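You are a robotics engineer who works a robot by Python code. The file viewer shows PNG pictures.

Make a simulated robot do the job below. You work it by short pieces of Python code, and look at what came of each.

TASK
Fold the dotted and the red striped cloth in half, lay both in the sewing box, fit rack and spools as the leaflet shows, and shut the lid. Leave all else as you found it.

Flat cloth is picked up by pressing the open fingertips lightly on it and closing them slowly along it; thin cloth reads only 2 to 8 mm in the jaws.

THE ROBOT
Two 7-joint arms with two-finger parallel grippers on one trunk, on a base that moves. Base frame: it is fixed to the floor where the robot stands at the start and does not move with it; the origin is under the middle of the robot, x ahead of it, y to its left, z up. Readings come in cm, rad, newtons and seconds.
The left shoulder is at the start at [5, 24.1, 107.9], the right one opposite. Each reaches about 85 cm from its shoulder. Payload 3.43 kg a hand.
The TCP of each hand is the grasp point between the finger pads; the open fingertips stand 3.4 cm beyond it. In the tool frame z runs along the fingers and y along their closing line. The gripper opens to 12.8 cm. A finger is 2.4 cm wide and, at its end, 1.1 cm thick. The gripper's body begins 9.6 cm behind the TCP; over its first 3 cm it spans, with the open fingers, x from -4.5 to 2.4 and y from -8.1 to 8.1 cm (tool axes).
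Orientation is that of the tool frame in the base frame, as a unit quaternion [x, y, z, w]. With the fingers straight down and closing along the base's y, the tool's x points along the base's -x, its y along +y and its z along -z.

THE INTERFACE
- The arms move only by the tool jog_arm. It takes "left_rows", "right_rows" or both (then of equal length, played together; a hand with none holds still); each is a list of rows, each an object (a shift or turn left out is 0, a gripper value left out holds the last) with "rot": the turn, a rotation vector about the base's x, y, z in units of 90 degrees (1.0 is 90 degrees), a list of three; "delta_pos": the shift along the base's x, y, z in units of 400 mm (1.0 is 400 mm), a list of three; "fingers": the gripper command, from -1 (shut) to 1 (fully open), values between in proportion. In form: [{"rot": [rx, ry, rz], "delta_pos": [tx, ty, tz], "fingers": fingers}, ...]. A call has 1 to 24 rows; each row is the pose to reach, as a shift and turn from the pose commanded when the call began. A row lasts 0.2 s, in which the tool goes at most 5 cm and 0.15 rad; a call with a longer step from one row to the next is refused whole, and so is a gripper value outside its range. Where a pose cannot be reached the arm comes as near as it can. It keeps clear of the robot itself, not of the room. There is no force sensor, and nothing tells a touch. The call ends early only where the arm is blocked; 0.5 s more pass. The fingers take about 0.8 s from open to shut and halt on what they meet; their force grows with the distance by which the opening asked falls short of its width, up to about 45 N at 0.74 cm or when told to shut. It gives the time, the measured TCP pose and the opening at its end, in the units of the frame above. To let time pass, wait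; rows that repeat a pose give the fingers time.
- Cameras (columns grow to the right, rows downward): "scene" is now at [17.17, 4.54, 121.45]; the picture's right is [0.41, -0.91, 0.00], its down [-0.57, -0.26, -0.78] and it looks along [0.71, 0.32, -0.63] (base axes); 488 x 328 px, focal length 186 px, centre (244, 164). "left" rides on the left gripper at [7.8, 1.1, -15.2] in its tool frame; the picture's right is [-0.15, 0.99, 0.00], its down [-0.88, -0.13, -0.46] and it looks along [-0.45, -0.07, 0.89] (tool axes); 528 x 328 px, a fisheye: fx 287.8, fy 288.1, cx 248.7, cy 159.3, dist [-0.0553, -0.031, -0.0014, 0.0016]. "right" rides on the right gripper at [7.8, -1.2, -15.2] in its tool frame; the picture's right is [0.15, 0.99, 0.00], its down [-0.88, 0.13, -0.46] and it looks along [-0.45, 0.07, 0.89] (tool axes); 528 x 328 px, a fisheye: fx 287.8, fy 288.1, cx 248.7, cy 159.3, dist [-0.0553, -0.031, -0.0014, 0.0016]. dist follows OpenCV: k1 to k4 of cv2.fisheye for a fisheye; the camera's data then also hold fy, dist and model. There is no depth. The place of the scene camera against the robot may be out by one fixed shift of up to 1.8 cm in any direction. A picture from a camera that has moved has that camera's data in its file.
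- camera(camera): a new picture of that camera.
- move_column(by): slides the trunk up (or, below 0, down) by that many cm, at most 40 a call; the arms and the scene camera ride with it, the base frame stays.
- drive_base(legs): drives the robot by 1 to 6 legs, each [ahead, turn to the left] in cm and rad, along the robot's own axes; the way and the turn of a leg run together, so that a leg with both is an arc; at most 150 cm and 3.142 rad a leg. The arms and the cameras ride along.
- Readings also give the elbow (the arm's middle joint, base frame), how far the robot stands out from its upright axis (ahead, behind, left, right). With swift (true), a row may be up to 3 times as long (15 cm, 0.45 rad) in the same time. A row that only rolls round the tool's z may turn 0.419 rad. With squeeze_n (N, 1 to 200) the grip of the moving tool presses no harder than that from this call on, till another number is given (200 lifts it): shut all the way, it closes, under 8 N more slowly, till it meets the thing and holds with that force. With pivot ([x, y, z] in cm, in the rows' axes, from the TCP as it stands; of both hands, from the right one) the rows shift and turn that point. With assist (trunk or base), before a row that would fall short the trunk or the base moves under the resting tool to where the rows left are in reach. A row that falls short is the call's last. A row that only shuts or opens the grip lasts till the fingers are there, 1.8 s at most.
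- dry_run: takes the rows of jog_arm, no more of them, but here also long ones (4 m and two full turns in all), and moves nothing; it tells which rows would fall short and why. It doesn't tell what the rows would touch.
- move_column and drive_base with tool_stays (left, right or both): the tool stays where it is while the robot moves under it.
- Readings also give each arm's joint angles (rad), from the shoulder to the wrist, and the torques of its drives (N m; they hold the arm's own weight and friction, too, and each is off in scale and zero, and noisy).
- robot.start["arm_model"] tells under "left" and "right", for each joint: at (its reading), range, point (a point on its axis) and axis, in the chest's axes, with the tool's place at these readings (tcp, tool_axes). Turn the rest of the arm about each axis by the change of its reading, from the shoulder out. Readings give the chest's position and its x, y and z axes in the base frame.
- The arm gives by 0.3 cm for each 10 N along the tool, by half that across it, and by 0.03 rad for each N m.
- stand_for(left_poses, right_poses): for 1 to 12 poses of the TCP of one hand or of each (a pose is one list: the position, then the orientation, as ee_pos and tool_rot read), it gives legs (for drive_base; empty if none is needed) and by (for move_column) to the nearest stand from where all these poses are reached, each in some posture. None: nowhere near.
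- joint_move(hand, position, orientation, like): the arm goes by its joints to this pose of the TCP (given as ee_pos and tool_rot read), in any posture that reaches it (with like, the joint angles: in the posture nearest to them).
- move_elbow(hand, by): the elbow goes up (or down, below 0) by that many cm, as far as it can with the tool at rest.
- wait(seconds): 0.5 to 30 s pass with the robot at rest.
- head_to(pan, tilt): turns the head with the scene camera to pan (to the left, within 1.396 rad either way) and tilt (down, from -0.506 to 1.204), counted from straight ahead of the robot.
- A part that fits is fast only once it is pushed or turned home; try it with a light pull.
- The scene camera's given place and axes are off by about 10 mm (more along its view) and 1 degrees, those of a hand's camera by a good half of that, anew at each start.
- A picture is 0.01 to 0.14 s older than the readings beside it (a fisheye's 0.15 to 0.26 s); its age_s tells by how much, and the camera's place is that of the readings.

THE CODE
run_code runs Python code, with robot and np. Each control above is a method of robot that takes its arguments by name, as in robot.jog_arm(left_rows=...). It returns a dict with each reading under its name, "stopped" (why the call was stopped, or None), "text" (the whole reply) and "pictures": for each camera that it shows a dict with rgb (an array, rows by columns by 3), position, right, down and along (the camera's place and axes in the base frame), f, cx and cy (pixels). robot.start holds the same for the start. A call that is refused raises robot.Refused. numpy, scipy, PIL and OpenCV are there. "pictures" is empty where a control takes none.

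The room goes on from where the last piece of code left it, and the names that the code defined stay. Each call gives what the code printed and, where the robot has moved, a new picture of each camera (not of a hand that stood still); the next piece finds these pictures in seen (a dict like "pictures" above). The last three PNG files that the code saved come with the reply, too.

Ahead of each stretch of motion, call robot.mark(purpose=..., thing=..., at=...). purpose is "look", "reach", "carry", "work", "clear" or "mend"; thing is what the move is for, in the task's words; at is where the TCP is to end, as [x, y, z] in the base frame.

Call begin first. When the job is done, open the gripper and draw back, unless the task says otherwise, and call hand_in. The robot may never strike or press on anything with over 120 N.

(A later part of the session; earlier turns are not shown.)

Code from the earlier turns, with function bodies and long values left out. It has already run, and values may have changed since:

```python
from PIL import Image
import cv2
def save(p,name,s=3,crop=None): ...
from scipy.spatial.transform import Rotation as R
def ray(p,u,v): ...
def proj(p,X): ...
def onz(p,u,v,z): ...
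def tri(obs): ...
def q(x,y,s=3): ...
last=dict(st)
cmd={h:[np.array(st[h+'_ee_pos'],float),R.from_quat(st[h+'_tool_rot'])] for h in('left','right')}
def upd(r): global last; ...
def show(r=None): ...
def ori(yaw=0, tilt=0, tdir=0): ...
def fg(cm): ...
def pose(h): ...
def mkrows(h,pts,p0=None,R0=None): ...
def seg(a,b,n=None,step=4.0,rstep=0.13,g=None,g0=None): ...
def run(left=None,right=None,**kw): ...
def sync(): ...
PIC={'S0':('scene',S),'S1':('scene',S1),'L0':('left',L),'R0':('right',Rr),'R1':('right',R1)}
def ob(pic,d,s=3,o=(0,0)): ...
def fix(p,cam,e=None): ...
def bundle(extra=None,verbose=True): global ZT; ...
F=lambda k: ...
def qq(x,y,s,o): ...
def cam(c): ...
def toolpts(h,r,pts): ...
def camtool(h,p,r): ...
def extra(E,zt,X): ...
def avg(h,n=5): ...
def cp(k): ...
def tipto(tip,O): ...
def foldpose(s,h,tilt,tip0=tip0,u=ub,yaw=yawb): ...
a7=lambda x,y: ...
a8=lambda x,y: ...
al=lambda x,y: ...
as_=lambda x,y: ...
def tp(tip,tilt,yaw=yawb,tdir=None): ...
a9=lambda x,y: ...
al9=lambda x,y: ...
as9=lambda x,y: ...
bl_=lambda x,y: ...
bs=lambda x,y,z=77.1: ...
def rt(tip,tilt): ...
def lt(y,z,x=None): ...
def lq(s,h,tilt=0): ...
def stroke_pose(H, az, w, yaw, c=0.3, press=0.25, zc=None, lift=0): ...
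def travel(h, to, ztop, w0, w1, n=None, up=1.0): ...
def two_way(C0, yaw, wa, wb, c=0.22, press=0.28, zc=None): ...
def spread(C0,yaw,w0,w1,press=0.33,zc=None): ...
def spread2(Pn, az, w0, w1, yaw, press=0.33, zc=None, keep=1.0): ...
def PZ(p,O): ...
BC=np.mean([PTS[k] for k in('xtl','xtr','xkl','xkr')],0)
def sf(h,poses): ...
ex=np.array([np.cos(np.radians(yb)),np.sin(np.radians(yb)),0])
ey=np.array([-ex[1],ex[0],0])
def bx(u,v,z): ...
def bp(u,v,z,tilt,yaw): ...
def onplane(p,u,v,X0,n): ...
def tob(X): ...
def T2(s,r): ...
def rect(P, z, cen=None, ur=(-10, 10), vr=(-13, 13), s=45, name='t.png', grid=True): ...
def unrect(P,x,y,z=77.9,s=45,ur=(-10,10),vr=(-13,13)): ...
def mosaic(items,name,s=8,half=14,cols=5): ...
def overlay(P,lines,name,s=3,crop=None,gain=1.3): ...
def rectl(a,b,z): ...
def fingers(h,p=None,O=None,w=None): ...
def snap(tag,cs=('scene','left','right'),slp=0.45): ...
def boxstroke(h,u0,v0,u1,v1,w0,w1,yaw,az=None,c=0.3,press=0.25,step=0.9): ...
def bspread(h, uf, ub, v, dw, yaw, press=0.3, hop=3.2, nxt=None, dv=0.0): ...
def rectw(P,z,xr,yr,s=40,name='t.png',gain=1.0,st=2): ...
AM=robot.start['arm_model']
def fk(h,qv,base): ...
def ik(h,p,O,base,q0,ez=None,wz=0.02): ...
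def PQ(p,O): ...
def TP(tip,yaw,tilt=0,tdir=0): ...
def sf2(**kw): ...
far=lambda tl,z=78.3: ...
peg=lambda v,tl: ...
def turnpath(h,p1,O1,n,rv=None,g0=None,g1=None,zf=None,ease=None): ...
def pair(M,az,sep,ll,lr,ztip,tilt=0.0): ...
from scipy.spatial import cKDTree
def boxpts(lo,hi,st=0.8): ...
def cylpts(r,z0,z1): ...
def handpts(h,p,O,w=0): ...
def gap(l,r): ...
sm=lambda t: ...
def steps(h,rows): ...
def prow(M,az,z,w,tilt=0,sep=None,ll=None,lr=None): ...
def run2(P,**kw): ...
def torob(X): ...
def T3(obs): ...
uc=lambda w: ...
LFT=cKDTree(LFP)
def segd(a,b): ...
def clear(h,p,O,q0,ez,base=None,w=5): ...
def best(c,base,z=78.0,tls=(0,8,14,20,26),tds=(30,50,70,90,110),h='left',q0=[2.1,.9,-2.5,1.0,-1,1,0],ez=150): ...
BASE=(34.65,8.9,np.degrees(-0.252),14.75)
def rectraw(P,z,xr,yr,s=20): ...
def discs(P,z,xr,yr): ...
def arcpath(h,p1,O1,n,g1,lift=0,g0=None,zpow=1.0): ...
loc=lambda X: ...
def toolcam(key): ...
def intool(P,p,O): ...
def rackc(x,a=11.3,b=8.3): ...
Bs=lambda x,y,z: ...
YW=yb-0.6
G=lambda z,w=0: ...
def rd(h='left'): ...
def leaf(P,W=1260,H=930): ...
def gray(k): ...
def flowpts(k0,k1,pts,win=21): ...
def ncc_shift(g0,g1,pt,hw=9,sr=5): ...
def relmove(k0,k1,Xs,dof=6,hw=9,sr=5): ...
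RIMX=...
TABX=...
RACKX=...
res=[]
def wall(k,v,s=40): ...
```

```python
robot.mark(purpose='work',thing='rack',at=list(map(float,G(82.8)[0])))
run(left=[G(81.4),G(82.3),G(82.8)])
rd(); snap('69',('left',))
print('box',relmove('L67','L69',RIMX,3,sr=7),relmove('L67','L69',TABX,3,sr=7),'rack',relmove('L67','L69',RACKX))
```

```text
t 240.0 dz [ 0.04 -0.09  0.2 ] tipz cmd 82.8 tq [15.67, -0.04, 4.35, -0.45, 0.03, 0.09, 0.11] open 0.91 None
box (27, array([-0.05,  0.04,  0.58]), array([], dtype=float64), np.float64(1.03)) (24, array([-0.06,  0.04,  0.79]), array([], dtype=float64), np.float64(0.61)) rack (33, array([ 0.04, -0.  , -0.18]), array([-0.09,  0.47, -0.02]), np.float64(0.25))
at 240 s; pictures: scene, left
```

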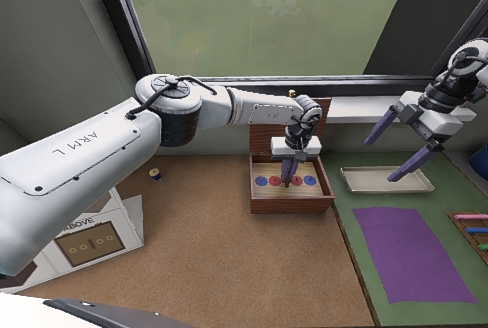

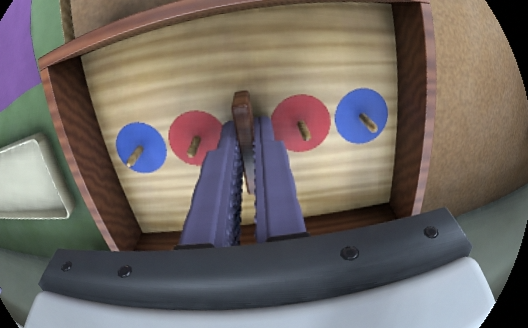

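```python
print(np.round(AM['left']['range'],2))
q0=np.array(last['left_joint angles']);t,Rt,pts=fk('left',q0,BASE);print(t,last['left_ee_pos'],np.round(pts,1),last['left_elbow'])
tl=[]
for k in ['S51','S57','L57','L59']:
    a=np.clip(np.asarray(F(k)['rgb'])*1.3,0,255).astype(np.uint8).copy();a=np.pad(a,((0,0),(0,528-a.shape[1]),(0,0)));cv2.putText(a,k,(5,20),0,.7,(0,255,0),2);tl.append(a)
Image.fromarray(cv2.resize(np.vstack([np.hstack(tl[:2]),np.hstack(tl[2:])]),None,fx=1.5,fy=1.5,interpolation=cv2.INTER_CUBIC)).save('m.png')
```

```text
[[-1.15  2.97]
 [-0.4   2.57]
 [-2.57  2.57]
 [ 0.03  2.51]
 [-2.86  2.86]
 [-2.01  2.01]
 [-3.    3.  ]]
[89.21 -4.38 86.19] [89.32, -4.23, 86.4] [[ 43.9  24.8 122.2]
 [ 45.5  31.  122.2]
 [ 54.4  28.4 121.4]
 [ 74.5  20.4 118.8]
 [ 80.4  13.  116.2]
 [ 89.1  -4.3 109.8]
 [ 89.1  -4.3 104.3]] [74.46, 20.74, 119.19]
at 240 s; pictures: m.png
```

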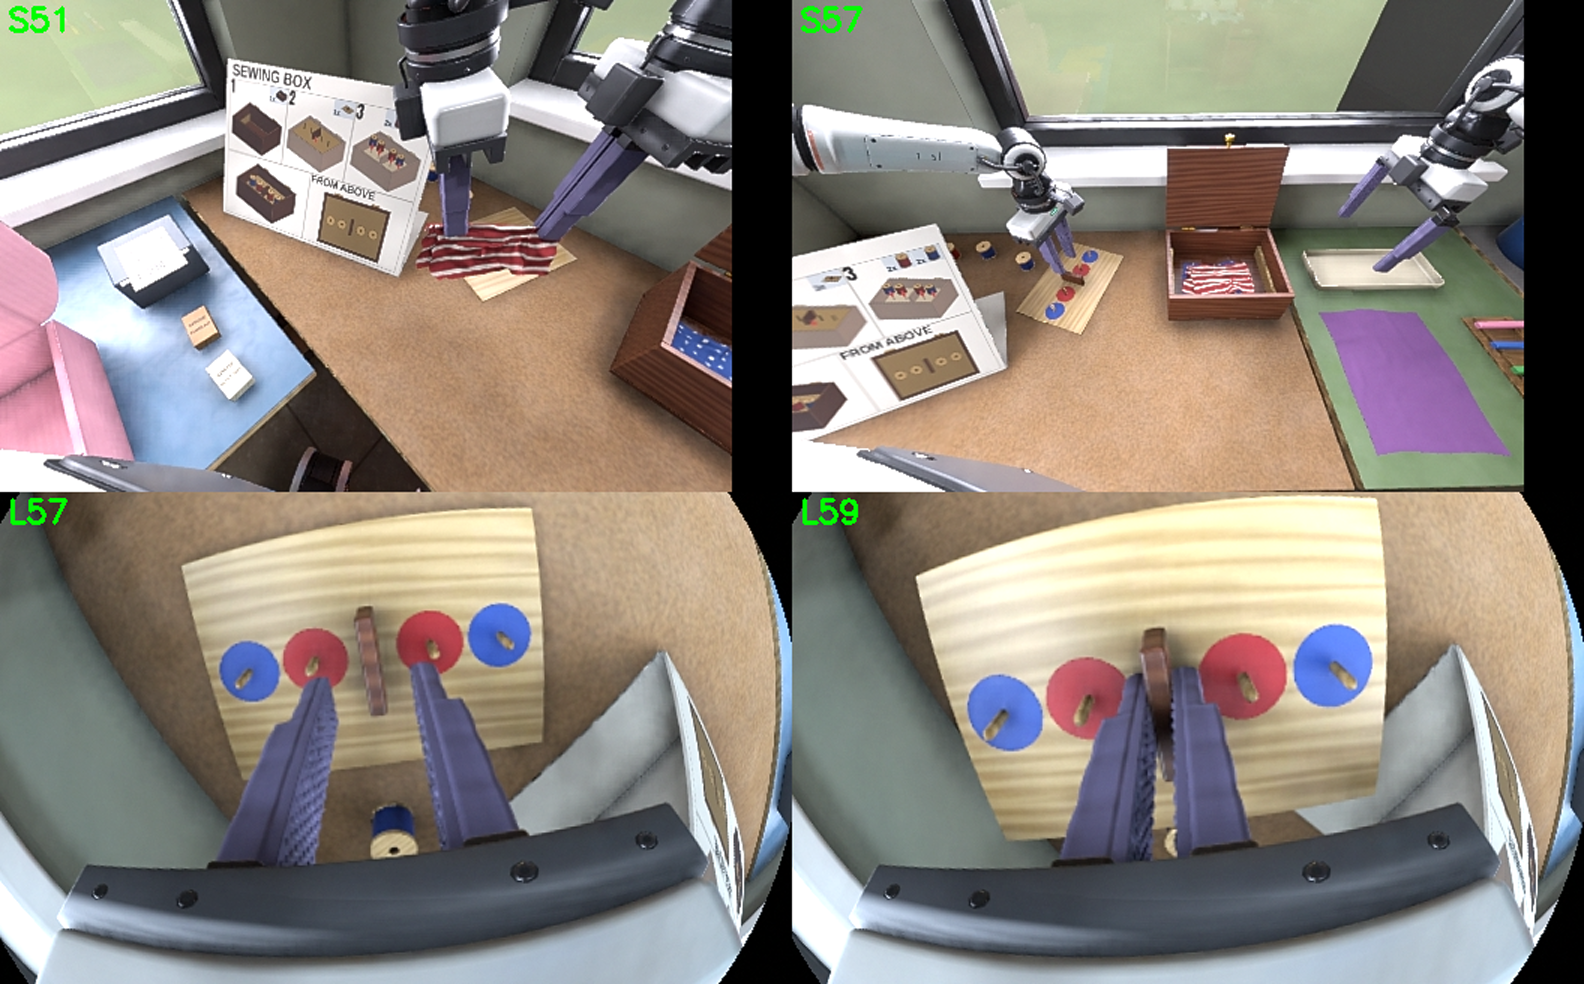

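```python
tl=[]
for k in ['S0','S2','S30','S57']:
    P=F(k);print(k,np.round(P['position'],1),np.round(proj(P,np.array([105,48,95.])),0))
    u,v=proj(P,np.array([105,48,95.]));x0=int(np.clip(u-60,0,488-130));y0=int(np.clip(v-45,0,328-90))
    a=np.clip(np.asarray(P['rgb'])[y0:y0+90,x0:x0+130]*1.2,0,255).astype(np.uint8);a=cv2.resize(a,None,fx=6,fy=6,interpolation=cv2.INTER_CUBIC);cv2.putText(a,f'{k} {x0},{y0}',(5,20),0,.7,(0,255,0),2);tl.append(a)
Image.fromarray(np.vstack([np.hstack(tl[:2]),np.hstack(tl[2:])])).save('m.png')
```

```text
S0 [ 16.6   4.5 121.7] [236.  81.]
S2 [ 34.1   1.2 119.4] [130.  40.]
S30 [ 33.2   4.8 119.8] [139.  55.]
S57 [ 51.    8.1 134.4] [140. 119.]
at 240 s; pictures: m.png
```

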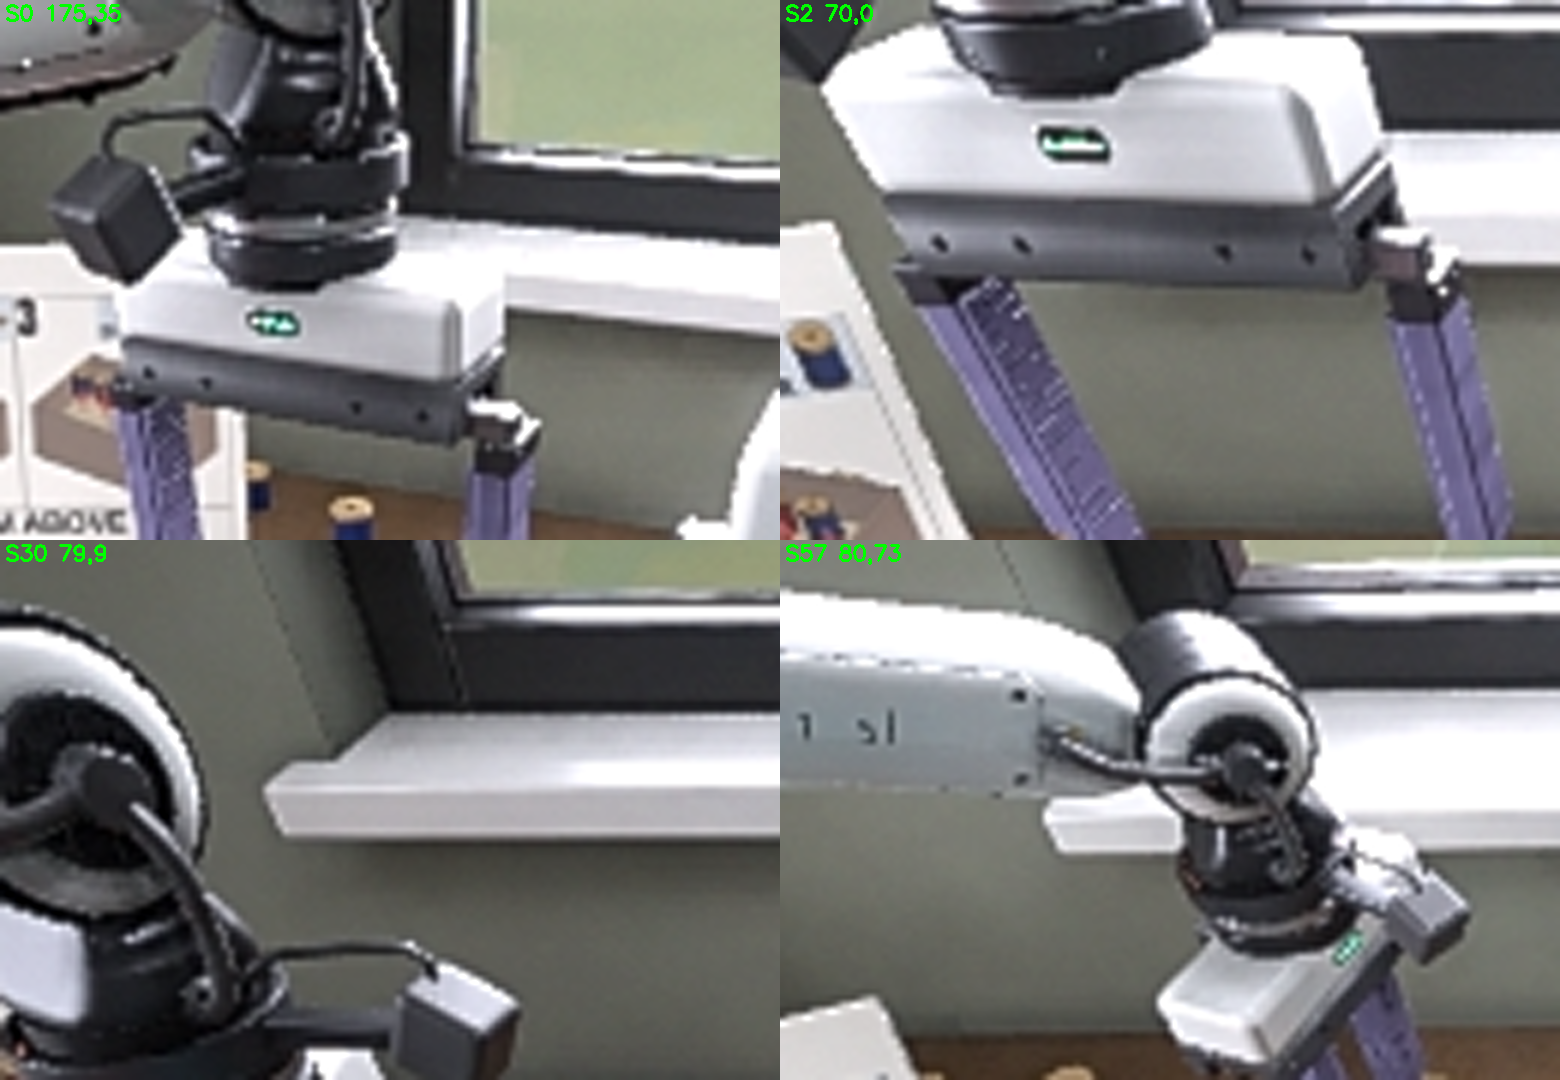

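```python
c30=(79+264/6-.5,9+(790-540)/6-.5);c57=(80+(1042-780)/6-.5,73+(815-540)/6-.5)
b30=(79+281/6-.5,9+(835-540)/6-.5);b57=(80+(1057-780)/6-.5,73+(853-540)/6-.5)
print(T3([(F('S30'),*c30),(F('S57'),*c57)]),T3([(F('S30'),*b30),(F('S57'),*b57)]))
print('wall foot',onz(F('S57'),80+(1400-780)/6,73+(1032-540)/6,76.43),onz(F('S57'),80+(1000-780)/6,73+(1034-540)/6,76.43),onz(F('S2'),70+(1250-780)/6,532/6,76.43))
P=F('R64')
for uv in [(35,100),(40,140),(17,80),(20,130),(99,60),(102,100)]:
    print(uv,[np.round(onz(P,*uv,z),1).tolist() for z in (76.43,95,98)])
```

```text
(array([101.66,  51.25,  97.55]), np.float64(0.2)) (array([101.02,  51.08,  95.43]), np.float64(0.4))
wall foot [105.33  37.22  76.43] [104.06  66.15  76.43] [105.03  49.36  76.43]
(35, 100) [[124.3, -17.4, 76.4], [106.2, -28.3, 95.0], [103.3, -30.0, 98.0]]
(40, 140) [[124.7, -8.8, 76.4], [106.4, -24.1, 95.0], [103.5, -26.6, 98.0]]
(17, 80) [[129.6, -21.2, 76.4], [108.8, -30.1, 95.0], [105.4, -31.5, 98.0]]
(20, 130) [[131.0, -10.1, 76.4], [109.5, -24.8, 95.0], [106.0, -27.1, 98.0]]
(99, 60) [[109.2, -25.4, 76.4], [99.0, -32.1, 95.0], [97.4, -33.2, 98.0]]
(102, 100) [[108.7, -19.0, 76.4], [98.8, -29.0, 95.0], [97.1, -30.6, 98.0]]
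at 240 s; pictures: none, as the robot has not moved
```

```python
def tobA(X):
    d=np.asarray(X)-[BC[0],BC[1],0];return np.stack([d@ex,d@ey,d[...,2]],-1)
def boxd(B,lo,hi): return np.linalg.norm(np.maximum(np.maximum(np.array(lo)-B,B-np.array(hi)),0),axis=-1)
LIDP=np.array([[9.9+(z-86.3)*.23,v+.25,z] for z in np.arange(86.3,105.1,.8) for v in np.arange(-12.3,12.31,.8)]+[[14.3+.2*k,.25,105+k] for k in np.arange(0,3.6,.5)])
LIDT=cKDTree(LIDP)
def env(X):
    B=tobA(X)
    return dict(wall=(18.6-B[:,0]).min(),sill=boxd(B,[15,-200,95],[30,55.2,97.9]).min(),leaf=LFT.query(X)[0].min(),lid=LIDT.query(B)[0].min())
SP=[np.array([92.6,44.0]),np.array([96.14,55.62]),np.array([95.58,65.72]),np.array([90.12,78.21])]
def evalp(c,yaw,tl,z=78.0,w=6,q0=[2.1,.9,-2.5,1.0,-1,1,0],ez=150):
    # lean tl (signed) toward the camera's side
    p,O=TP([*c,z],yaw,tl,yaw+180)
    qv,e,pts=ik('left',p,O,BASE,q0,ez)
    E=env(handpts('left',p,O,w))
    return dict(yaw=yaw,tl=tl,e=round(e,2),q=np.round(qv,2).tolist(),fore=round(segd(pts[3],pts[5]),1),**{k:round(float(v),1) for k,v in E.items() if k!='lid'},reach=round(np.linalg.norm(pts[5]-pts[1]),1))
for i,c in enumerate(SP):
    out=[]
    for yaw in range(0,360,15):
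        for tl in (-24,-18,-12,-6,0,6,12,18,24):
            p,O=TP([*c,78],yaw,tl,yaw+180);E=env(handpts('left',p,O,6))
            if min(E['wall'],E['sill'],E['leaf'])<2: continue
            wr=p-O.apply([0,0,23.6])
            if np.linalg.norm(wr-[45.5,31,122.2])>60.2: continue
            q7=np.radians((-137+yaw-92+180)%360-180)
            r=evalp(c,yaw,tl,q0=[2.1,.9,-2.5,1.0,-1,1,q7])
            if r['e']<0.1: out.append((min(r['fore']-5,r['wall'],r['sill'],r['leaf']),r))
    out.sort(key=lambda x:-x[0]);print('spool',i)
    for s,r in out[:12]: print('  ',round(s,1),r)
```

```text
np.float64(0.01), 'q': [1.76, 0.83, -2.57, 1.42, -1.59, 0.92, 2.19], 'fore': np.float64(9.6), 'wall': 6.3, 'sill': 3.1, 'leaf': 6.6, 'reach': np.float64(48.9)}
   2.9 {'yaw': 60, 'tl': -12, 'e': np.float64(0.01), 'q': [1.79, 0.92, -2.57, 1.44, -1.54, 0.83, -1.32], 'fore': np.float64(7.9), 'wall': 6.7, 'sill': 3.5, 'leaf': 4.4, 'reach': np.float64(48.4)}
   2.8 {'yaw': 330, 'tl': 0, 'e': np.float64(0.01), 'q': [1.76, 0.93, -2.57, 1.25, -1.1, 0.84, 2.94], 'fore': np.float64(8.6), 'wall': 6.4, 'sill': 2.8, 'leaf': 3.7, 'reach': np.float64(51.8)}
   2.6 {'yaw': 105, 'tl': 18, 'e': np.float64(0.01), 'q': [1.73, 1.08, -2.57, 1.18, -0.64, 0.77, -1.49], 'fore': np.float64(7.9), 'wall': 5.9, 'sill': 2.6, 'leaf': 5.2, 'reach': np.float64(53.0)}
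   2.6 {'yaw': 285, 'tl': -18, 'e': np.float64(0.01), 'q': [1.73, 1.08, -2.57, 1.18, -0.64, 0.77, 1.65], 'fore': np.float64(7.9), 'wall': 5.9, 'sill': 2.6, 'leaf': 5.2, 'reach': np.float64(53.0)}
spool 1
   4.4 {'yaw': 330, 'tl': -12, 'e': np.float64(0.01), 'q': [1.66, 1.08, -2.57, 0.94, -0.68, 0.75, 2.33], 'fore': np.float64(9.4), 'wall': 4.4, 'sill': 4.9, 'leaf': 8.6, 'reach': np.float64(56.2)}
   4.1 {'yaw': 345, 'tl': -12, 'e': np.float64(0.01), 'q': [1.69, 1.1, -2.57, 1.02, -0.84, 0.69, 2.72], 'fore': np.float64(9.1), 'wall': 5.5, 'sill': 4.5, 'leaf': 7.4, 'reach': np.float64(55.1)}
   3.8 {'yaw': 315, 'tl': -18, 'e': np.float64(0.01), 'q': [1.6, 1.09, -2.57, 0.85, -0.41, 0.79, 1.82], 'fore': np.float64(8.8), 'wall': 4.0, 'sill': 6.5, 'leaf': 8.8, 'reach': np.float64(57.2)}
   3.3 {'yaw': 330, 'tl': -6, 'e': np.float64(0.01), 'q': [1.61, 0.99, -2.57, 0.83, -0.7, 0.86, 2.38], 'fore': np.float64(10.2), 'wall': 3.3, 'sill': 3.3, 'leaf': 10.2, 'reach': np.float64(57.4)}
   3.2 {'yaw': 330, 'tl': -18, 'e': np.float64(0.01), 'q': [1.68, 1.16, -2.57, 1.01, -0.62, 0.65, 2.24], 'fore': np.float64(8.2), 'wall': 4.9, 'sill': 6.5, 'leaf': 6.8, 'reach': np.float64(55.3)}
   3.1 {'yaw': 315, 'tl': -12, 'e': np.float64(0.01), 'q': [1.6, 1.04, -2.57, 0.82, -0.54, 0.84, 1.96], 'fore': np.float64(9.6), 'wall': 3.1, 'sill': 5.0, 'leaf': 9.9, 'reach': np.float64(57.5)}
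   2.8 {'yaw': 345, 'tl': -6, 'e': np.float64(0.01), 'q': [1.64, 1.0, -2.57, 0.88, -0.77, 0.83, 2.7], 'fore': np.float64(10.1), 'wall': 4.1, 'sill': 2.8, 'leaf': 8.2, 'reach': np.float64(56.9)}
   2.7 {'yaw': 120, 'tl': 24, 'e': np.float64(0.03), 'q': [1.4, 1.01, -2.57, 0.54, -0.03, 1.04, -1.81], 'fore': np.float64(7.7), 'wall': 3.2, 'sill': 3.6, 'leaf': 10.6, 'reach': np.float64(59.8)}
   2.7 {'yaw': 300, 'tl': -24, 'e': np.float64(0.03), 'q': [1.4, 1.01, -2.57, 0.54, -0.03, 1.04, 1.33], 'fore': np.float64(7.7), 'wall': 3.2, 'sill': 7.6, 'leaf': 10.6, 'reach': np.float64(59.8)}
   2.7 {'yaw': 315, 'tl': -24, 'e': np.float64(0.01), 'q': [1.57, 1.14, -2.57, 0.86, -0.23, 0.77, 1.65], 'fore': np.float64(7.7), 'wall': 4.3, 'sill': 8.0, 'leaf': 7.6, 'reach': np.float64(57.2)}
   2.6 {'yaw': 300, 'tl': -18, 'e': np.float64(0.02), 'q': [1.48, 1.0, -2.57, 0.63, -0.23, 0.98, 1.47], 'fore': np.float64(8.8), 'wall': 2.6, 'sill': 6.2, 'leaf': 11.0, 'reach': np.float64(59.3)}
   2.6 {'yaw': 135, 'tl': 24, 'e': np.float64(0.01), 'q': [1.57, 1.14, -2.57, 0.86, -0.23, 0.77, -1.49], 'fore': np.float64(7.6), 'wall': 4.3, 'sill': 3.8, 'leaf': 7.6, 'reach': np.float64(57.2)}
spool 2
   4.2 {'yaw': 15, 'tl': -12, 'e': np.float64(0.02), 'q': [1.55, 1.09, -2.57, 0.73, -0.66, 0.76, 2.98], 'fore': np.float64(9.2), 'wall': 5.7, 'sill': 8.4, 'leaf': 8.2, 'reach': np.float64(58.5)}
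   4.0 {'yaw': 0, 'tl': -12, 'e': np.float64(0.02), 'q': [1.5, 1.08, -2.57, 0.64, -0.5, 0.81, 2.6], 'fore': np.float64(9.0), 'wall': 6.1, 'sill': 9.5, 'leaf': 9.0, 'reach': np.float64(59.1)}
   3.6 {'yaw': 345, 'tl': -12, 'e': np.float64(0.03), 'q': [1.41, 1.03, -2.57, 0.49, -0.32, 0.91, 2.22], 'fore': np.float64(8.6), 'wall': 5.4, 'sill': 10.9, 'leaf': 10.5, 'reach': np.float64(60.1)}
   3.2 {'yaw': 60, 'tl': -18, 'e': np.float64(0.01), 'q': [1.62, 1.06, -2.57, 0.9, -1.2, 0.72, -2.02], 'fore': np.float64(8.9), 'wall': 3.2, 'sill': 4.9, 'leaf': 8.3, 'reach': np.float64(56.6)}
   3.1 {'yaw': 0, 'tl': -18, 'e': np.float64(0.01), 'q': [1.59, 1.19, -2.57, 0.84, -0.59, 0.63, 2.62], 'fore': np.float64(8.1), 'wall': 6.7, 'sill': 10.5, 'leaf': 7.3, 'reach': np.float64(57.4)}
   3.1 {'yaw': 165, 'tl': 18, 'e': np.float64(0.02), 'q': [1.49, 1.14, -2.57, 0.68, -0.31, 0.76, -0.98], 'fore': np.float64(8.1), 'wall': 3.4, 'sill': 9.9, 'leaf': 8.5, 'reach': np.float64(58.9)}
   3.1 {'yaw': 180, 'tl': 18, 'e': np.float64(0.01), 'q': [1.59, 1.19, -2.57, 0.84, -0.59, 0.63, -0.52], 'fore': np.float64(8.1), 'wall': 3.5, 'sill': 10.5, 'leaf': 7.3, 'reach': np.float64(57.4)}
   3.1 {'yaw': 345, 'tl': -18, 'e': np.float64(0.02), 'q': [1.49, 1.14, -2.57, 0.68, -0.31, 0.76, 2.16], 'fore': np.float64(8.1), 'wall': 5.7, 'sill': 12.2, 'leaf': 8.5, 'reach': np.float64(58.9)}
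   3.0 {'yaw': 195, 'tl': 18, 'e': np.float64(0.01), 'q': [1.64, 1.2, -2.57, 0.93, -0.87, 0.58, -0.02], 'fore': np.float64(8.0), 'wall': 3.0, 'sill': 9.1, 'leaf': 6.7, 'reach': np.float64(56.3)}
   2.8 {'yaw': 240, 'tl': 18, 'e': np.float64(0.01), 'q': [1.62, 1.06, -2.57, 0.9, -1.2, 0.72, 1.12], 'fore': np.float64(8.9), 'wall': 2.8, 'sill': 4.9, 'leaf': 8.3, 'reach': np.float64(56.6)}
   2.7 {'yaw': 60, 'tl': -24, 'e': np.float64(0.01), 'q': [1.66, 1.09, -2.57, 1.05, -1.52, 0.68, -1.73], 'fore': np.float64(7.7), 'wall': 3.9, 'sill': 4.8, 'leaf': 5.6, 'reach': np.float64(54.8)}
   2.7 {'yaw': 240, 'tl': 24, 'e': np.float64(0.01), 'q': [1.66, 1.09, -2.57, 1.05, -1.52, 0.68, 1.41], 'fore': np.float64(7.7), 'wall': 3.9, 'sill': 4.8, 'leaf': 5.6, 'reach': np.float64(54.8)}
spool 3
   2.5 {'yaw': 60, 'tl': -18, 'e': np.float64(0.03), 'q': [1.4, 1.14, -2.57, 0.55, -0.69, 0.72, -2.61], 'fore': np.float64(7.5), 'wall': 7.8, 'sill': 18.3, 'leaf': 8.3, 'reach': np.float64(59.8)}
   2.5 {'yaw': 240, 'tl': 18, 'e': np.float64(0.03), 'q': [1.4, 1.14, -2.57, 0.55, -0.69, 0.72, 0.53], 'fore': np.float64(7.5), 'wall': 7.5, 'sill': 18.3, 'leaf': 8.3, 'reach': np.float64(59.8)}
   2.4 {'yaw': 75, 'tl': -24, 'e': np.float64(0.02), 'q': [1.46, 1.13, -2.57, 0.68, -1.08, 0.69, -2.02], 'fore': np.float64(7.4), 'wall': 7.1, 'sill': 15.6, 'leaf': 7.9, 'reach': np.float64(58.9)}
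   2.4 {'yaw': 255, 'tl': 24, 'e': np.float64(0.02), 'q': [1.46, 1.13, -2.57, 0.68, -1.08, 0.69, 1.13], 'fore': np.float64(7.4), 'wall': 7.1, 'sill': 15.6, 'leaf': 7.9, 'reach': np.float64(58.9)}
   2.2 {'yaw': 225, 'tl': 18, 'e': np.float64(0.02), 'q': [1.42, 1.19, -2.57, 0.59, -0.59, 0.68, 0.17], 'fore': np.float64(7.2), 'wall': 7.2, 'sill': 19.7, 'leaf': 7.2, 'reach': np.float64(59.5)}
   1.8 {'yaw': 30, 'tl': -18, 'e': np.float64(0.03), 'q': [1.36, 1.2, -2.57, 0.53, -0.36, 0.7, 2.87], 'fore': np.float64(6.8), 'wall': 9.9, 'sill': 21.5, 'leaf': 6.7, 'reach': np.float64(59.9)}
   1.8 {'yaw': 210, 'tl': 18, 'e': np.float64(0.03), 'q': [1.36, 1.2, -2.57, 0.53, -0.36, 0.7, -0.27], 'fore': np.float64(6.8), 'wall': 7.2, 'sill': 21.5, 'leaf': 6.7, 'reach': np.float64(59.9)}
   1.7 {'yaw': 60, 'tl': -24, 'e': np.float64(0.01), 'q': [1.54, 1.23, -2.57, 0.8, -1.13, 0.58, -2.27], 'fore': np.float64(6.7), 'wall': 8.6, 'sill': 17.5, 'leaf': 5.7, 'reach': np.float64(57.7)}
   1.7 {'yaw': 240, 'tl': 24, 'e': np.float64(0.01), 'q': [1.54, 1.23, -2.57, 0.8, -1.13, 0.58, 0.87], 'fore': np.float64(6.7), 'wall': 8.6, 'sill': 17.5, 'leaf': 5.7, 'reach': np.float64(57.7)}
   1.0 {'yaw': 225, 'tl': 24, 'e': np.float64(0.01), 'q': [1.55, 1.3, -2.57, 0.83, -0.98, 0.5, 0.45], 'fore': np.float64(6.0), 'wall': 8.7, 'sill': 19.6, 'leaf': 4.2, 'reach': np.float64(57.4)}
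   0.6 {'yaw': 30, 'tl': -24, 'e': np.float64(0.01), 'q': [1.51, 1.32, -2.57, 0.78, -0.62, 0.48, 3.0], 'fore': np.float64(5.6), 'wall': 9.9, 'sill': 21.5, 'leaf': 3.4, 'reach': np.float64(57.9)}
   0.6 {'yaw': 210, 'tl': 24, 'e': np.float64(0.01), 'q': [1.51, 1.32, -2.57, 0.78, -0.62, 0.48, -0.14], 'fore': np.float64(5.6), 'wall': 9.1, 'sill': 21.5, 'leaf': 3.4, 'reach': np.float64(57.9)}
at 240 s; pictures: none, as the robot has not moved
```

```python
def fmt(r): return f"yaw {r['yaw']} tl {r['tl']} e {r['e']:.2f} q {r['q']} fore {r['fore']:.1f} wall {r['wall']} sill {r['sill']} leaf {r['leaf']} reach {r['reach']:.1f}"
for yaw in range(0,360,15):
    for tl in (-15,-8,0,8,15):
        p,O=TP([*SP[0],78],yaw,tl,yaw+180);E=env(handpts('left',p,O,6))
        if min(E['wall'],E['sill'],E['leaf'])<2.5: continue
        q7=np.radians((-137+yaw-92+180)%360-180)
        r=evalp(SP[0],yaw,tl,q0=[2.1,.9,-2.5,1.0,-1,1,q7])
        if r['fore']>7.7: print(fmt(r))
PEG={'RB':-8.06,'RR':-3.46,'LR':3.96,'LB':8.57}
for n,v in PEG.items():
    for yaw,tl in ((93.5,15),(93.5,0),(93.5,-12),(273.5,-15),(263.5,-15)):
        for ez in (150,118):
            r=evalp(bx(0,v,0)[:2],yaw,tl,z=83.2,q0=[1.5,.1,-2.2,1.0,-1,1,-.5 if yaw<180 else 2.5],ez=ez);print(n,ez,yaw,tl,r['e'],r['q'],r['reach'])
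```

```text
yaw 60 tl -15 e 0.01 q [1.79, 0.91, -2.57, 1.48, -1.64, 0.84, -1.22] fore 8.0 wall 7.1 sill 4.0 leaf 4.6 reach 47.7
yaw 60 tl -8 e 0.01 q [1.79, 0.93, -2.57, 1.39, -1.4, 0.82, -1.47] fore 8.0 wall 6.2 sill 2.9 leaf 4.4 reach 49.5
yaw 75 tl -15 e 0.01 q [1.77, 0.85, -2.57, 1.4, -1.53, 0.89, -1.04] fore 9.2 wall 6.1 sill 2.8 leaf 6.2 reach 49.2
yaw 240 tl 15 e 0.01 q [1.79, 0.91, -2.57, 1.48, -1.64, 0.84, 1.92] fore 8.0 wall 6.6 sill 3.0 leaf 4.6 reach 47.7
yaw 255 tl 15 e 0.01 q [1.77, 0.85, -2.57, 1.4, -1.53, 0.89, 2.11] fore 9.2 wall 6.1 sill 2.8 leaf 6.2 reach 49.2
yaw 330 tl 0 e 0.01 q [1.76, 0.93, -2.57, 1.25, -1.1, 0.84, 2.94] fore 8.6 wall 6.4 sill 2.8 leaf 3.7 reach 51.8
RB 150 93.5 15 0.02 [1.65, -0.25, -2.57, 0.73, -0.46, 0.83, -0.71] 58.5
RB 118 93.5 15 0.0 [1.45, -0.1, -1.92, 0.72, -1.26, 1.03, -0.5] 58.5
RB 150 93.5 0 1.67 [1.35, -0.4, -1.62, 0.22, -1.66, 1.35, -0.62] 61.1
RB 118 93.5 0 1.67 [1.35, -0.4, -1.57, 0.22, -1.7, 1.36, -0.62] 61.1
RB 150 93.5 -12 5.23 [1.35, -0.4, -1.58, 0.32, -1.82, 1.47, -0.51] 60.9
RB 118 93.5 -12 5.23 [1.34, -0.4, -1.57, 0.32, -1.83, 1.48, -0.52] 60.9
RB 150 273.5 -15 0.02 [1.65, -0.25, -2.57, 0.72, -0.46, 0.83, 2.44] 58.5
RB 118 273.5 -15 0.0 [1.45, -0.1, -1.92, 0.72, -1.26, 1.03, 2.64] 58.5
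RB 150 263.5 -15 0.03 [1.6, -0.26, -2.57, 0.61, -0.41, 0.93, 2.2] 59.4
RB 118 263.5 -15 0.0 [1.46, -0.15, -1.98, 0.61, -1.12, 1.06, 2.37] 59.4
RR 150 93.5 15 0.01 [1.75, -0.12, -2.57, 1.0, -0.5, 0.71, -0.69] 55.5
RR 118 93.5 15 0.0 [1.45, 0.1, -1.84, 1.0, -1.41, 1.03, -0.4] 55.5
RR 150 93.5 0 0.03 [1.59, -0.33, -2.57, 0.54, -0.63, 1.14, -0.62] 59.9
RR 118 93.5 0 0.0 [1.45, -0.22, -1.96, 0.53, -1.32, 1.29, -0.52] 59.9
RR 150 93.5 -12 2.35 [1.34, -0.4, -1.6, 0.24, -1.8, 1.51, -0.59] 61.0
RR 118 93.5 -12 2.35 [1.34, -0.4, -1.57, 0.24, -1.83, 1.51, -0.59] 61.0
RR 150 273.5 -15 0.01 [1.75, -0.12, -2.57, 1.0, -0.5, 0.71, 2.45] 55.5
RR 118 273.5 -15 0.0 [1.45, 0.1, -1.84, 1.0, -1.41, 1.03, 2.74] 55.5
RR 150 263.5 -15 0.01 [1.72, -0.13, -2.57, 0.92, -0.44, 0.78, 2.21] 56.5
RR 118 263.5 -15 0.0 [1.45, 0.08, -1.85, 0.92, -1.32, 1.06, 2.49] 56.5
LR 150 93.5 15 0.01 [1.84, 0.08, -2.57, 1.29, -0.62, 0.59, -0.68] 51.2
LR 118 93.5 15 0.0 [1.44, 0.36, -1.8, 1.28, -1.52, 1.03, -0.35] 51.2
LR 150 93.5 0 0.01 [1.79, -0.11, -2.57, 1.03, -0.7, 0.92, -0.55] 55.0
LR 118 93.5 0 0.0 [1.45, 0.13, -1.79, 1.03, -1.56, 1.31, -0.35] 55.0
LR 150 93.5 -12 0.02 [1.64, -0.27, -2.57, 0.69, -0.77, 1.24, -0.55] 58.8
LR 118 93.5 -12 0.0 [1.45, -0.12, -1.91, 0.69, -1.48, 1.46, -0.44] 58.8
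LR 150 273.5 -15 0.01 [1.84, 0.08, -2.57, 1.29, -0.62, 0.59, 2.47] 51.2
LR 118 273.5 -15 0.0 [1.44, 0.36, -1.8, 1.28, -1.52, 1.03, 2.79] 51.2
LR 150 263.5 -15 0.01 [1.82, 0.08, -2.57, 1.22, -0.54, 0.66, 2.21] 52.3
LR 118 263.5 -15 0.0 [1.44, 0.34, -1.8, 1.22, -1.44, 1.06, 2.55] 52.3
LB 150 93.5 15 0.01 [1.87, 0.22, -2.57, 1.42, -0.73, 0.56, -0.66] 49.0
LB 118 93.5 15 0.0 [1.43, 0.51, -1.78, 1.41, -1.55, 1.03, -0.36] 49.0
LB 150 93.5 0 0.01 [1.84, 0.02, -2.57, 1.22, -0.78, 0.85, -0.52] 52.3
LB 118 93.5 0 0.0 [1.44, 0.29, -1.77, 1.22, -1.61, 1.31, -0.32] 52.3
LB 150 93.5 -12 0.01 [1.75, -0.13, -2.57, 0.97, -0.82, 1.12, -0.49] 55.8
LB 118 93.5 -12 0.0 [1.45, 0.09, -1.83, 0.97, -1.6, 1.48, -0.35] 55.8
LB 150 273.5 -15 0.01 [1.87, 0.22, -2.57, 1.42, -0.73, 0.56, 2.48] 49.0
LB 118 273.5 -15 0.0 [1.43, 0.51, -1.78, 1.41, -1.55, 1.03, 2.78] 49.0
LB 150 263.5 -15 0.01 [1.86, 0.21, -2.57, 1.35, -0.63, 0.62, 2.21] 50.0
LB 118 263.5 -15 0.0 [1.43, 0.49, -1.78, 1.35, -1.48, 1.06, 2.54] 50.0
at 240 s; pictures: none, as the robot has not moved
```

```python
def HP(c,z,yaw,tl,zc=None):
    # hand pose: finger centre line crosses the spool axis 1.1 cm above the tip height z
    O=ori(yaw,tl,yaw+180);d=O.apply([0,0,1.])
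    tip=np.array([c[0],c[1],z+1.1])+d*1.1/abs(d[2])
    return tipto(tip,O),O
def jsim(qa,qb,w=6,n=21,pr=True):
    out=[]
    for t in np.linspace(0,1,n):
        qv=qa+(qb-qa)*t;p,Rt,pts=fk('left',qv,BASE);O=R.from_matrix(Rt)
        E=env(handpts('left',p,O,w));E['fore']=segd(pts[3],pts[5]);E['tipz']=(p+O.apply([0,0,3.4]))[2];out.append(E)
        if pr and round(t*20)%2==0: print(round(t,2),tob(p+O.apply([0,0,3.4])),{k:round(float(v),1) for k,v in E.items()})
    return {k:round(float(min(o[k] for o in out)),1) for k in out[0]}
def csim(rows,q0,ez=150,w=6):
    out=[];qv=np.array(q0)
    for p,O,g in rows:
        qv,e,pts=ik('left',p,O,BASE,qv,ez);E=env(handpts('left',p,O,g or w));E['fore']=segd(pts[3],pts[5]);E['-e']=-e;E['-reach']=-np.linalg.norm(pts[5]-pts[1]);out.append(E)
    return {k:round(float(min(o[k] for o in out)),1) for k in out[0]},np.round(qv,2)
pa,Oa=TP(bx(-1.5,2.5,91.5),YW+6)
qa,e,_=ik('left',pa,Oa,BASE,np.array(last['left_joint angles']),122);print(qa,e)
pb,Ob=HP(SP[0]+[-.5,-1.5],87,66,-15)
qb,e,pts=ik('left',pb,Ob,BASE,[1.8,.9,-2.5,1.4,-1.6,.8,-1.2],150);print(qb,e,pts[3])
print(jsim(qa,qb))
print(csim([(*HP(SP[0],z,66,-15),6) for z in np.arange(87,77.5,-1.5)],qb))
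```

```text
[ 1.57  0.14 -1.7   1.13 -1.51  1.45 -1.75] 4.4583475934186676e-14
[ 2.04  0.96 -2.57  1.61 -1.57  1.07 -1.16] 0.003988557236161547 [ 68.45  50.75 129.21]
0.0 [-1.5  2.5 91.5] {'wall': 14.1, 'sill': 13.4, 'leaf': 40.3, 'lid': 10.5, 'fore': 27.5, 'tipz': 91.5}
0.1 [ 1.92  6.75 91.37] {'wall': 12.2, 'sill': 11.1, 'leaf': 37.0, 'lid': 7.0, 'fore': 26.6, 'tipz': 91.4}
0.2 [ 4.85 11.28 91.32] {'wall': 10.0, 'sill': 8.0, 'leaf': 33.5, 'lid': 3.8, 'fore': 26.0, 'tipz': 91.3}
0.3 [ 7.21 16.03 91.3 ] {'wall': 8.0, 'sill': 5.4, 'leaf': 29.7, 'lid': 1.4, 'fore': 25.7, 'tipz': 91.3}
0.4 [ 8.96 20.92 91.23] {'wall': 6.5, 'sill': 3.4, 'leaf': 26.0, 'lid': 2.8, 'fore': 25.4, 'tipz': 91.2}
0.5 [10.06 25.84 91.06] {'wall': 5.1, 'sill': 2.0, 'leaf': 22.1, 'lid': 6.1, 'fore': 24.7, 'tipz': 91.1}
0.6 [10.49 30.68 90.73] {'wall': 4.3, 'sill': 1.3, 'leaf': 18.3, 'lid': 9.5, 'fore': 23.5, 'tipz': 90.7}
0.7 [10.25 35.33 90.19] {'wall': 4.1, 'sill': 1.4, 'leaf': 14.6, 'lid': 13.4, 'fore': 21.9, 'tipz': 90.2}
0.8 [ 9.36 39.66 89.4 ] {'wall': 4.5, 'sill': 2.1, 'leaf': 10.9, 'lid': 17.6, 'fore': 19.8, 'tipz': 89.4}
0.9 [ 7.85 43.54 88.34] {'wall': 5.5, 'sill': 3.4, 'leaf': 7.4, 'lid': 21.7, 'fore': 17.4, 'tipz': 88.3}
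1.0 [ 5.78 46.87 87.  ] {'wall': 7.1, 'sill': 4.2, 'leaf': 4.0, 'lid': 25.0, 'fore': 14.7, 'tipz': 87.0}
{'wall': 4.1, 'sill': 1.2, 'leaf': 4.0, 'lid': 1.4, 'fore': 14.7, 'tipz': 87.0}
({'wall': 6.5, 'sill': 2.9, 'leaf': 3.9, 'lid': 24.9, 'fore': 8.4, '-e': -0.0, '-reach': -48.4}, array([ 1.78,  0.89, -2.57,  1.44, -1.59,  0.86, -1.15]))
at 240 s; pictures: none, as the robot has not moved
```

```python
robot.mark(purpose='work',thing='rack',at=list(map(float,G(81.1)[0])))
run(left=[G(84.4),G(85.6),G(84.4),G(83.0),G(82.2),G(81.6),G(81.1)])
rd(); snap('70',('left',))
print('box',relmove('L67','L70',RIMX,3,sr=7),'rack',relmove('L67','L70',RACKX))
robot.mark(purpose='clear',thing='rack',at=list(map(float,G(87)[0])))
run(left=[G(81.9),G(82.1,3.2),G(82.1,3.2),G(82.1,3.2),G(83.5,3.2),G(86.5,3.4)])
rd(); snap('71')
P=F('L71');print([ (d[0],tuple(map(float,tob([d[1],d[2],0])[:2])),d[3]) for d in discs(P,81.6,(80,98),(-18,9))])
rect(P,81.6,name='t.png')
```

```text
t 241.6 dz [-0.03 -0.    0.97] tipz cmd 81.1 tq [9.37, 0.58, 1.57, -0.37, -0.32, -0.8, 0.07] open 0.91 None
box (27, array([-0.01,  0.02, -0.18]), array([], dtype=float64), np.float64(0.45)) rack (34, array([ 0.03,  0.  , -0.18]), array([-0.05,  0.51,  0.01]), np.float64(0.15))
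t 243.7 dz [-0.04  0.03  0.11] tipz cmd 86.5 tq [15.13, 0.56, 4.21, -0.52, -0.01, -0.01, 0.08] open 3.4 None
[('b', (0.05, 8.64), 2.2), ('r', (-0.04, 3.99), 2.13), ('r', (-0.1, -3.47), 2.12), ('b', (-0.11, -8.06), 2.2), ('b', (4.97, 4.87), 4.74), ('b', (4.39, -6.44), 5.28)]
at 244 s; pictures: scene, left, t.png
```

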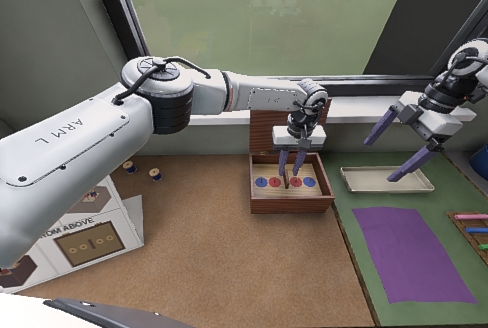

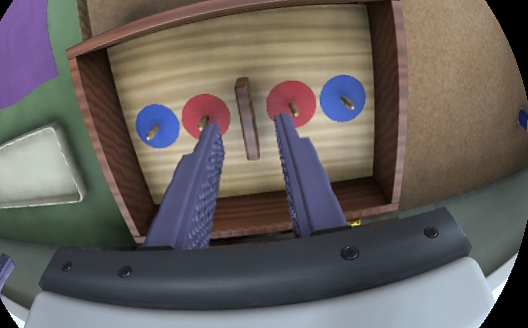

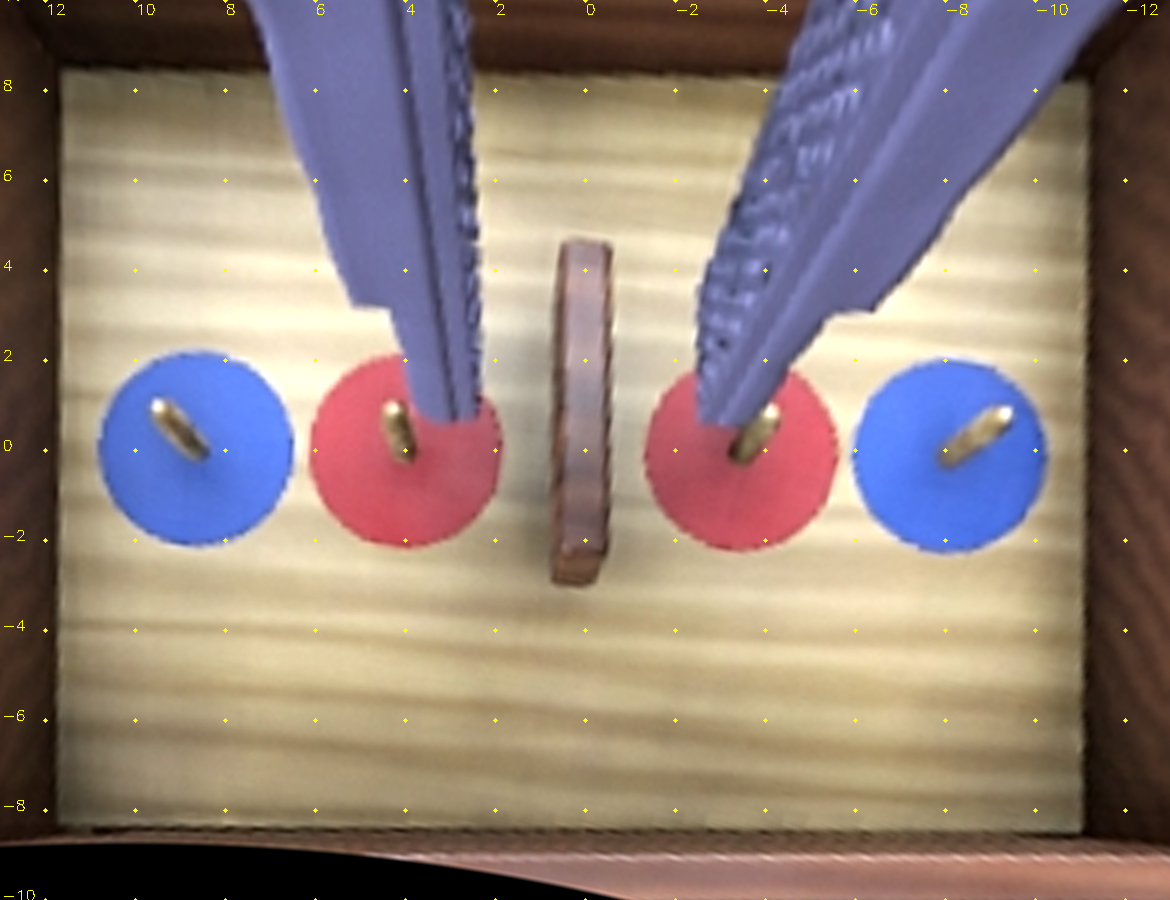

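```python
from math import comb
PEGS={'LB':bx(0.03,8.63,81.65),'LR':bx(-.03,3.99,81.65),'RR':bx(-.08,-3.47,81.65),'RB':bx(-.1,-8.07,81.65)}
def tipof(p,O): return p+O.apply([0,0,3.4])
def flow(ctrl,end,n,y0,y1,t0,t1,g0=None,g1=None,h='left',r=(0,1)):
    # Bezier of the finger tip; yaw and lean go along smoothly between the shares r of the way
    P=np.array([tipof(*cmd[h])]+[np.array(c,float) for c in ctrl]+[tipof(*end)]);m=len(P)-1
    ts=np.linspace(0,1,400);Cv=sum(comb(m,i)*(ts**i*(1-ts)**(m-i))[:,None]*P[i] for i in range(m+1))
    L=np.r_[0,np.cumsum(np.linalg.norm(np.diff(Cv,axis=0),axis=1))]
    out=[]
    for i in range(1,n+1):
        t=i/n;s=.55*t+.45*sm(t);tp=np.array([np.interp(s*L[-1],L,Cv[:,k]) for k in range(3)])
        a=np.clip((t-r[0])/(r[1]-r[0]),0,1);a=.75*a+.25*sm(a)
        y=y0+(y1-y0)*a;O=ori(y,t0+(t1-t0)*a,y+180)
        out.append((tipto(tp,O),O,None if g1 is None else g0+(g1-g0)*np.clip((t-.15)/.6,0,1)))
    return out
end=HP(SP[0]+[-.3,-.7],86.5,64,-15)
rows=flow([bx(-.5,0,95),bx(1,20,94),bx(4,42,92)],end,16,YW,64,0,-15,3.4,6.5,r=(.08,1))
print(steps('left',rows),csim(rows,last['left_joint angles'],ez=122))
print([tob(tipof(r[0],r[1])).round(1).tolist() for r in rows])
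d=robot.dry_run(left_rows=mkrows('left',rows));print(d['text'])
```

```text
(np.float64(3.8946900759158845), 0.08386668965236257) ({'wall': 7.0, 'sill': 3.8, 'leaf': 3.8, 'lid': 8.1, 'fore': 12.3, '-e': -0.0, '-reach': -56.2}, array([ 1.6 ,  1.15, -1.92,  1.6 , -1.83,  1.32, -1.25]))
[[-0.1, 0.7, 88.5], [-0.1, 2.4, 90.3], [0.1, 5.0, 91.5], [0.3, 8.2, 92.3], [0.6, 11.7, 92.7], [1.0, 15.4, 92.9], [1.4, 19.3, 92.9], [1.9, 23.2, 92.7], [2.4, 27.1, 92.4], [2.9, 30.9, 91.9], [3.4, 34.6, 91.3], [4.0, 38.0, 90.6], [4.5, 41.1, 89.7], [5.0, 43.8, 88.8], [5.6, 46.1, 87.7], [6.0, 47.6, 86.5]]
every row is in reach
at 244 s; pictures: scene
```

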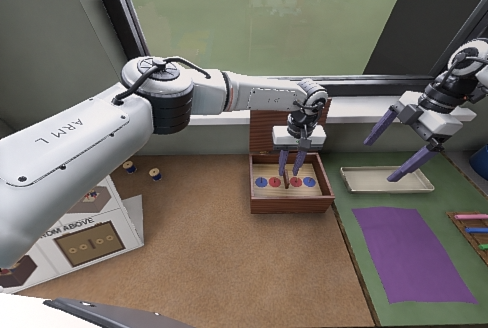

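```python
robot.mark(purpose='reach',thing='blue spool',at=list(map(float,HP(SP[0],78,64,-15)[0])))
run(left=rows);show();snap('72')
def armclear():
    qv=np.array(last['left_joint angles']);p,Rt,pts=fk('left',qv,BASE)
    return round(segd(pts[3],pts[5]),1),round(segd(pts[1],pts[3]),1),{k:round(float(v),1) for k,v in env(handpts('left',*pose('left'),last['left_opening'])).items()}
print(armclear())
def big(k,name=None,s=2.5,gain=1.25):
    a=np.asarray(F(k)['rgb']); Image.fromarray(cv2.resize(np.clip(a*gain,0,255).astype(np.uint8),None,fx=s,fy=s,interpolation=cv2.INTER_CUBIC)).save(name or f'v{k[0]}.png')
def circ(c,r,z,n=25): return [[c[0]+r*np.cos(a),c[1]+r*np.sin(a),z] for a in np.linspace(0,2*np.pi,n)]
overlay(F('L72'),[circ(c,1.83,80.34) for c in SP]+[[bx(18.6,20,76.43),bx(18.6,90,76.43)],[bx(15,20,97.9),bx(15,55.2,97.9)]],'t.png',s=3)
```

```text
t 247.4 stopped None base [34.71, 8.58, -0.252] chest [34.72, 8.87, 122.72]
left [92.05, 42.99, 89.83] z [ 0.12  0.23 -0.97] y [-0.9   0.44 -0.  ] open 6.51 q [1.721, 1.117, -2.1, 1.599, -1.782, 1.25, -1.23] elb [66.78, 53.78, 123.72] tq [10.59, -0.21, 5.8, 0.91, -0.41, 0.01, 0.15]
right [88.32, -28.95, 98.38] z [-0.01  0.14 -0.99] y [-1.   -0.06  0.  ] open 12.78 q [1.593, 0.45, -1.677, 0.827, -1.351, 1.51, 1.628] elb [58.28, -34.06, 123.31] tq [18.52, 0.08, 5.03, 0.37, 0.16, 0.05, 0.09]
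(np.float64(12.5), np.float64(22.3), {'wall': 7.0, 'sill': 3.9, 'leaf': 3.7, 'lid': 26.2})
at 247 s; pictures: scene, left, t.png
```

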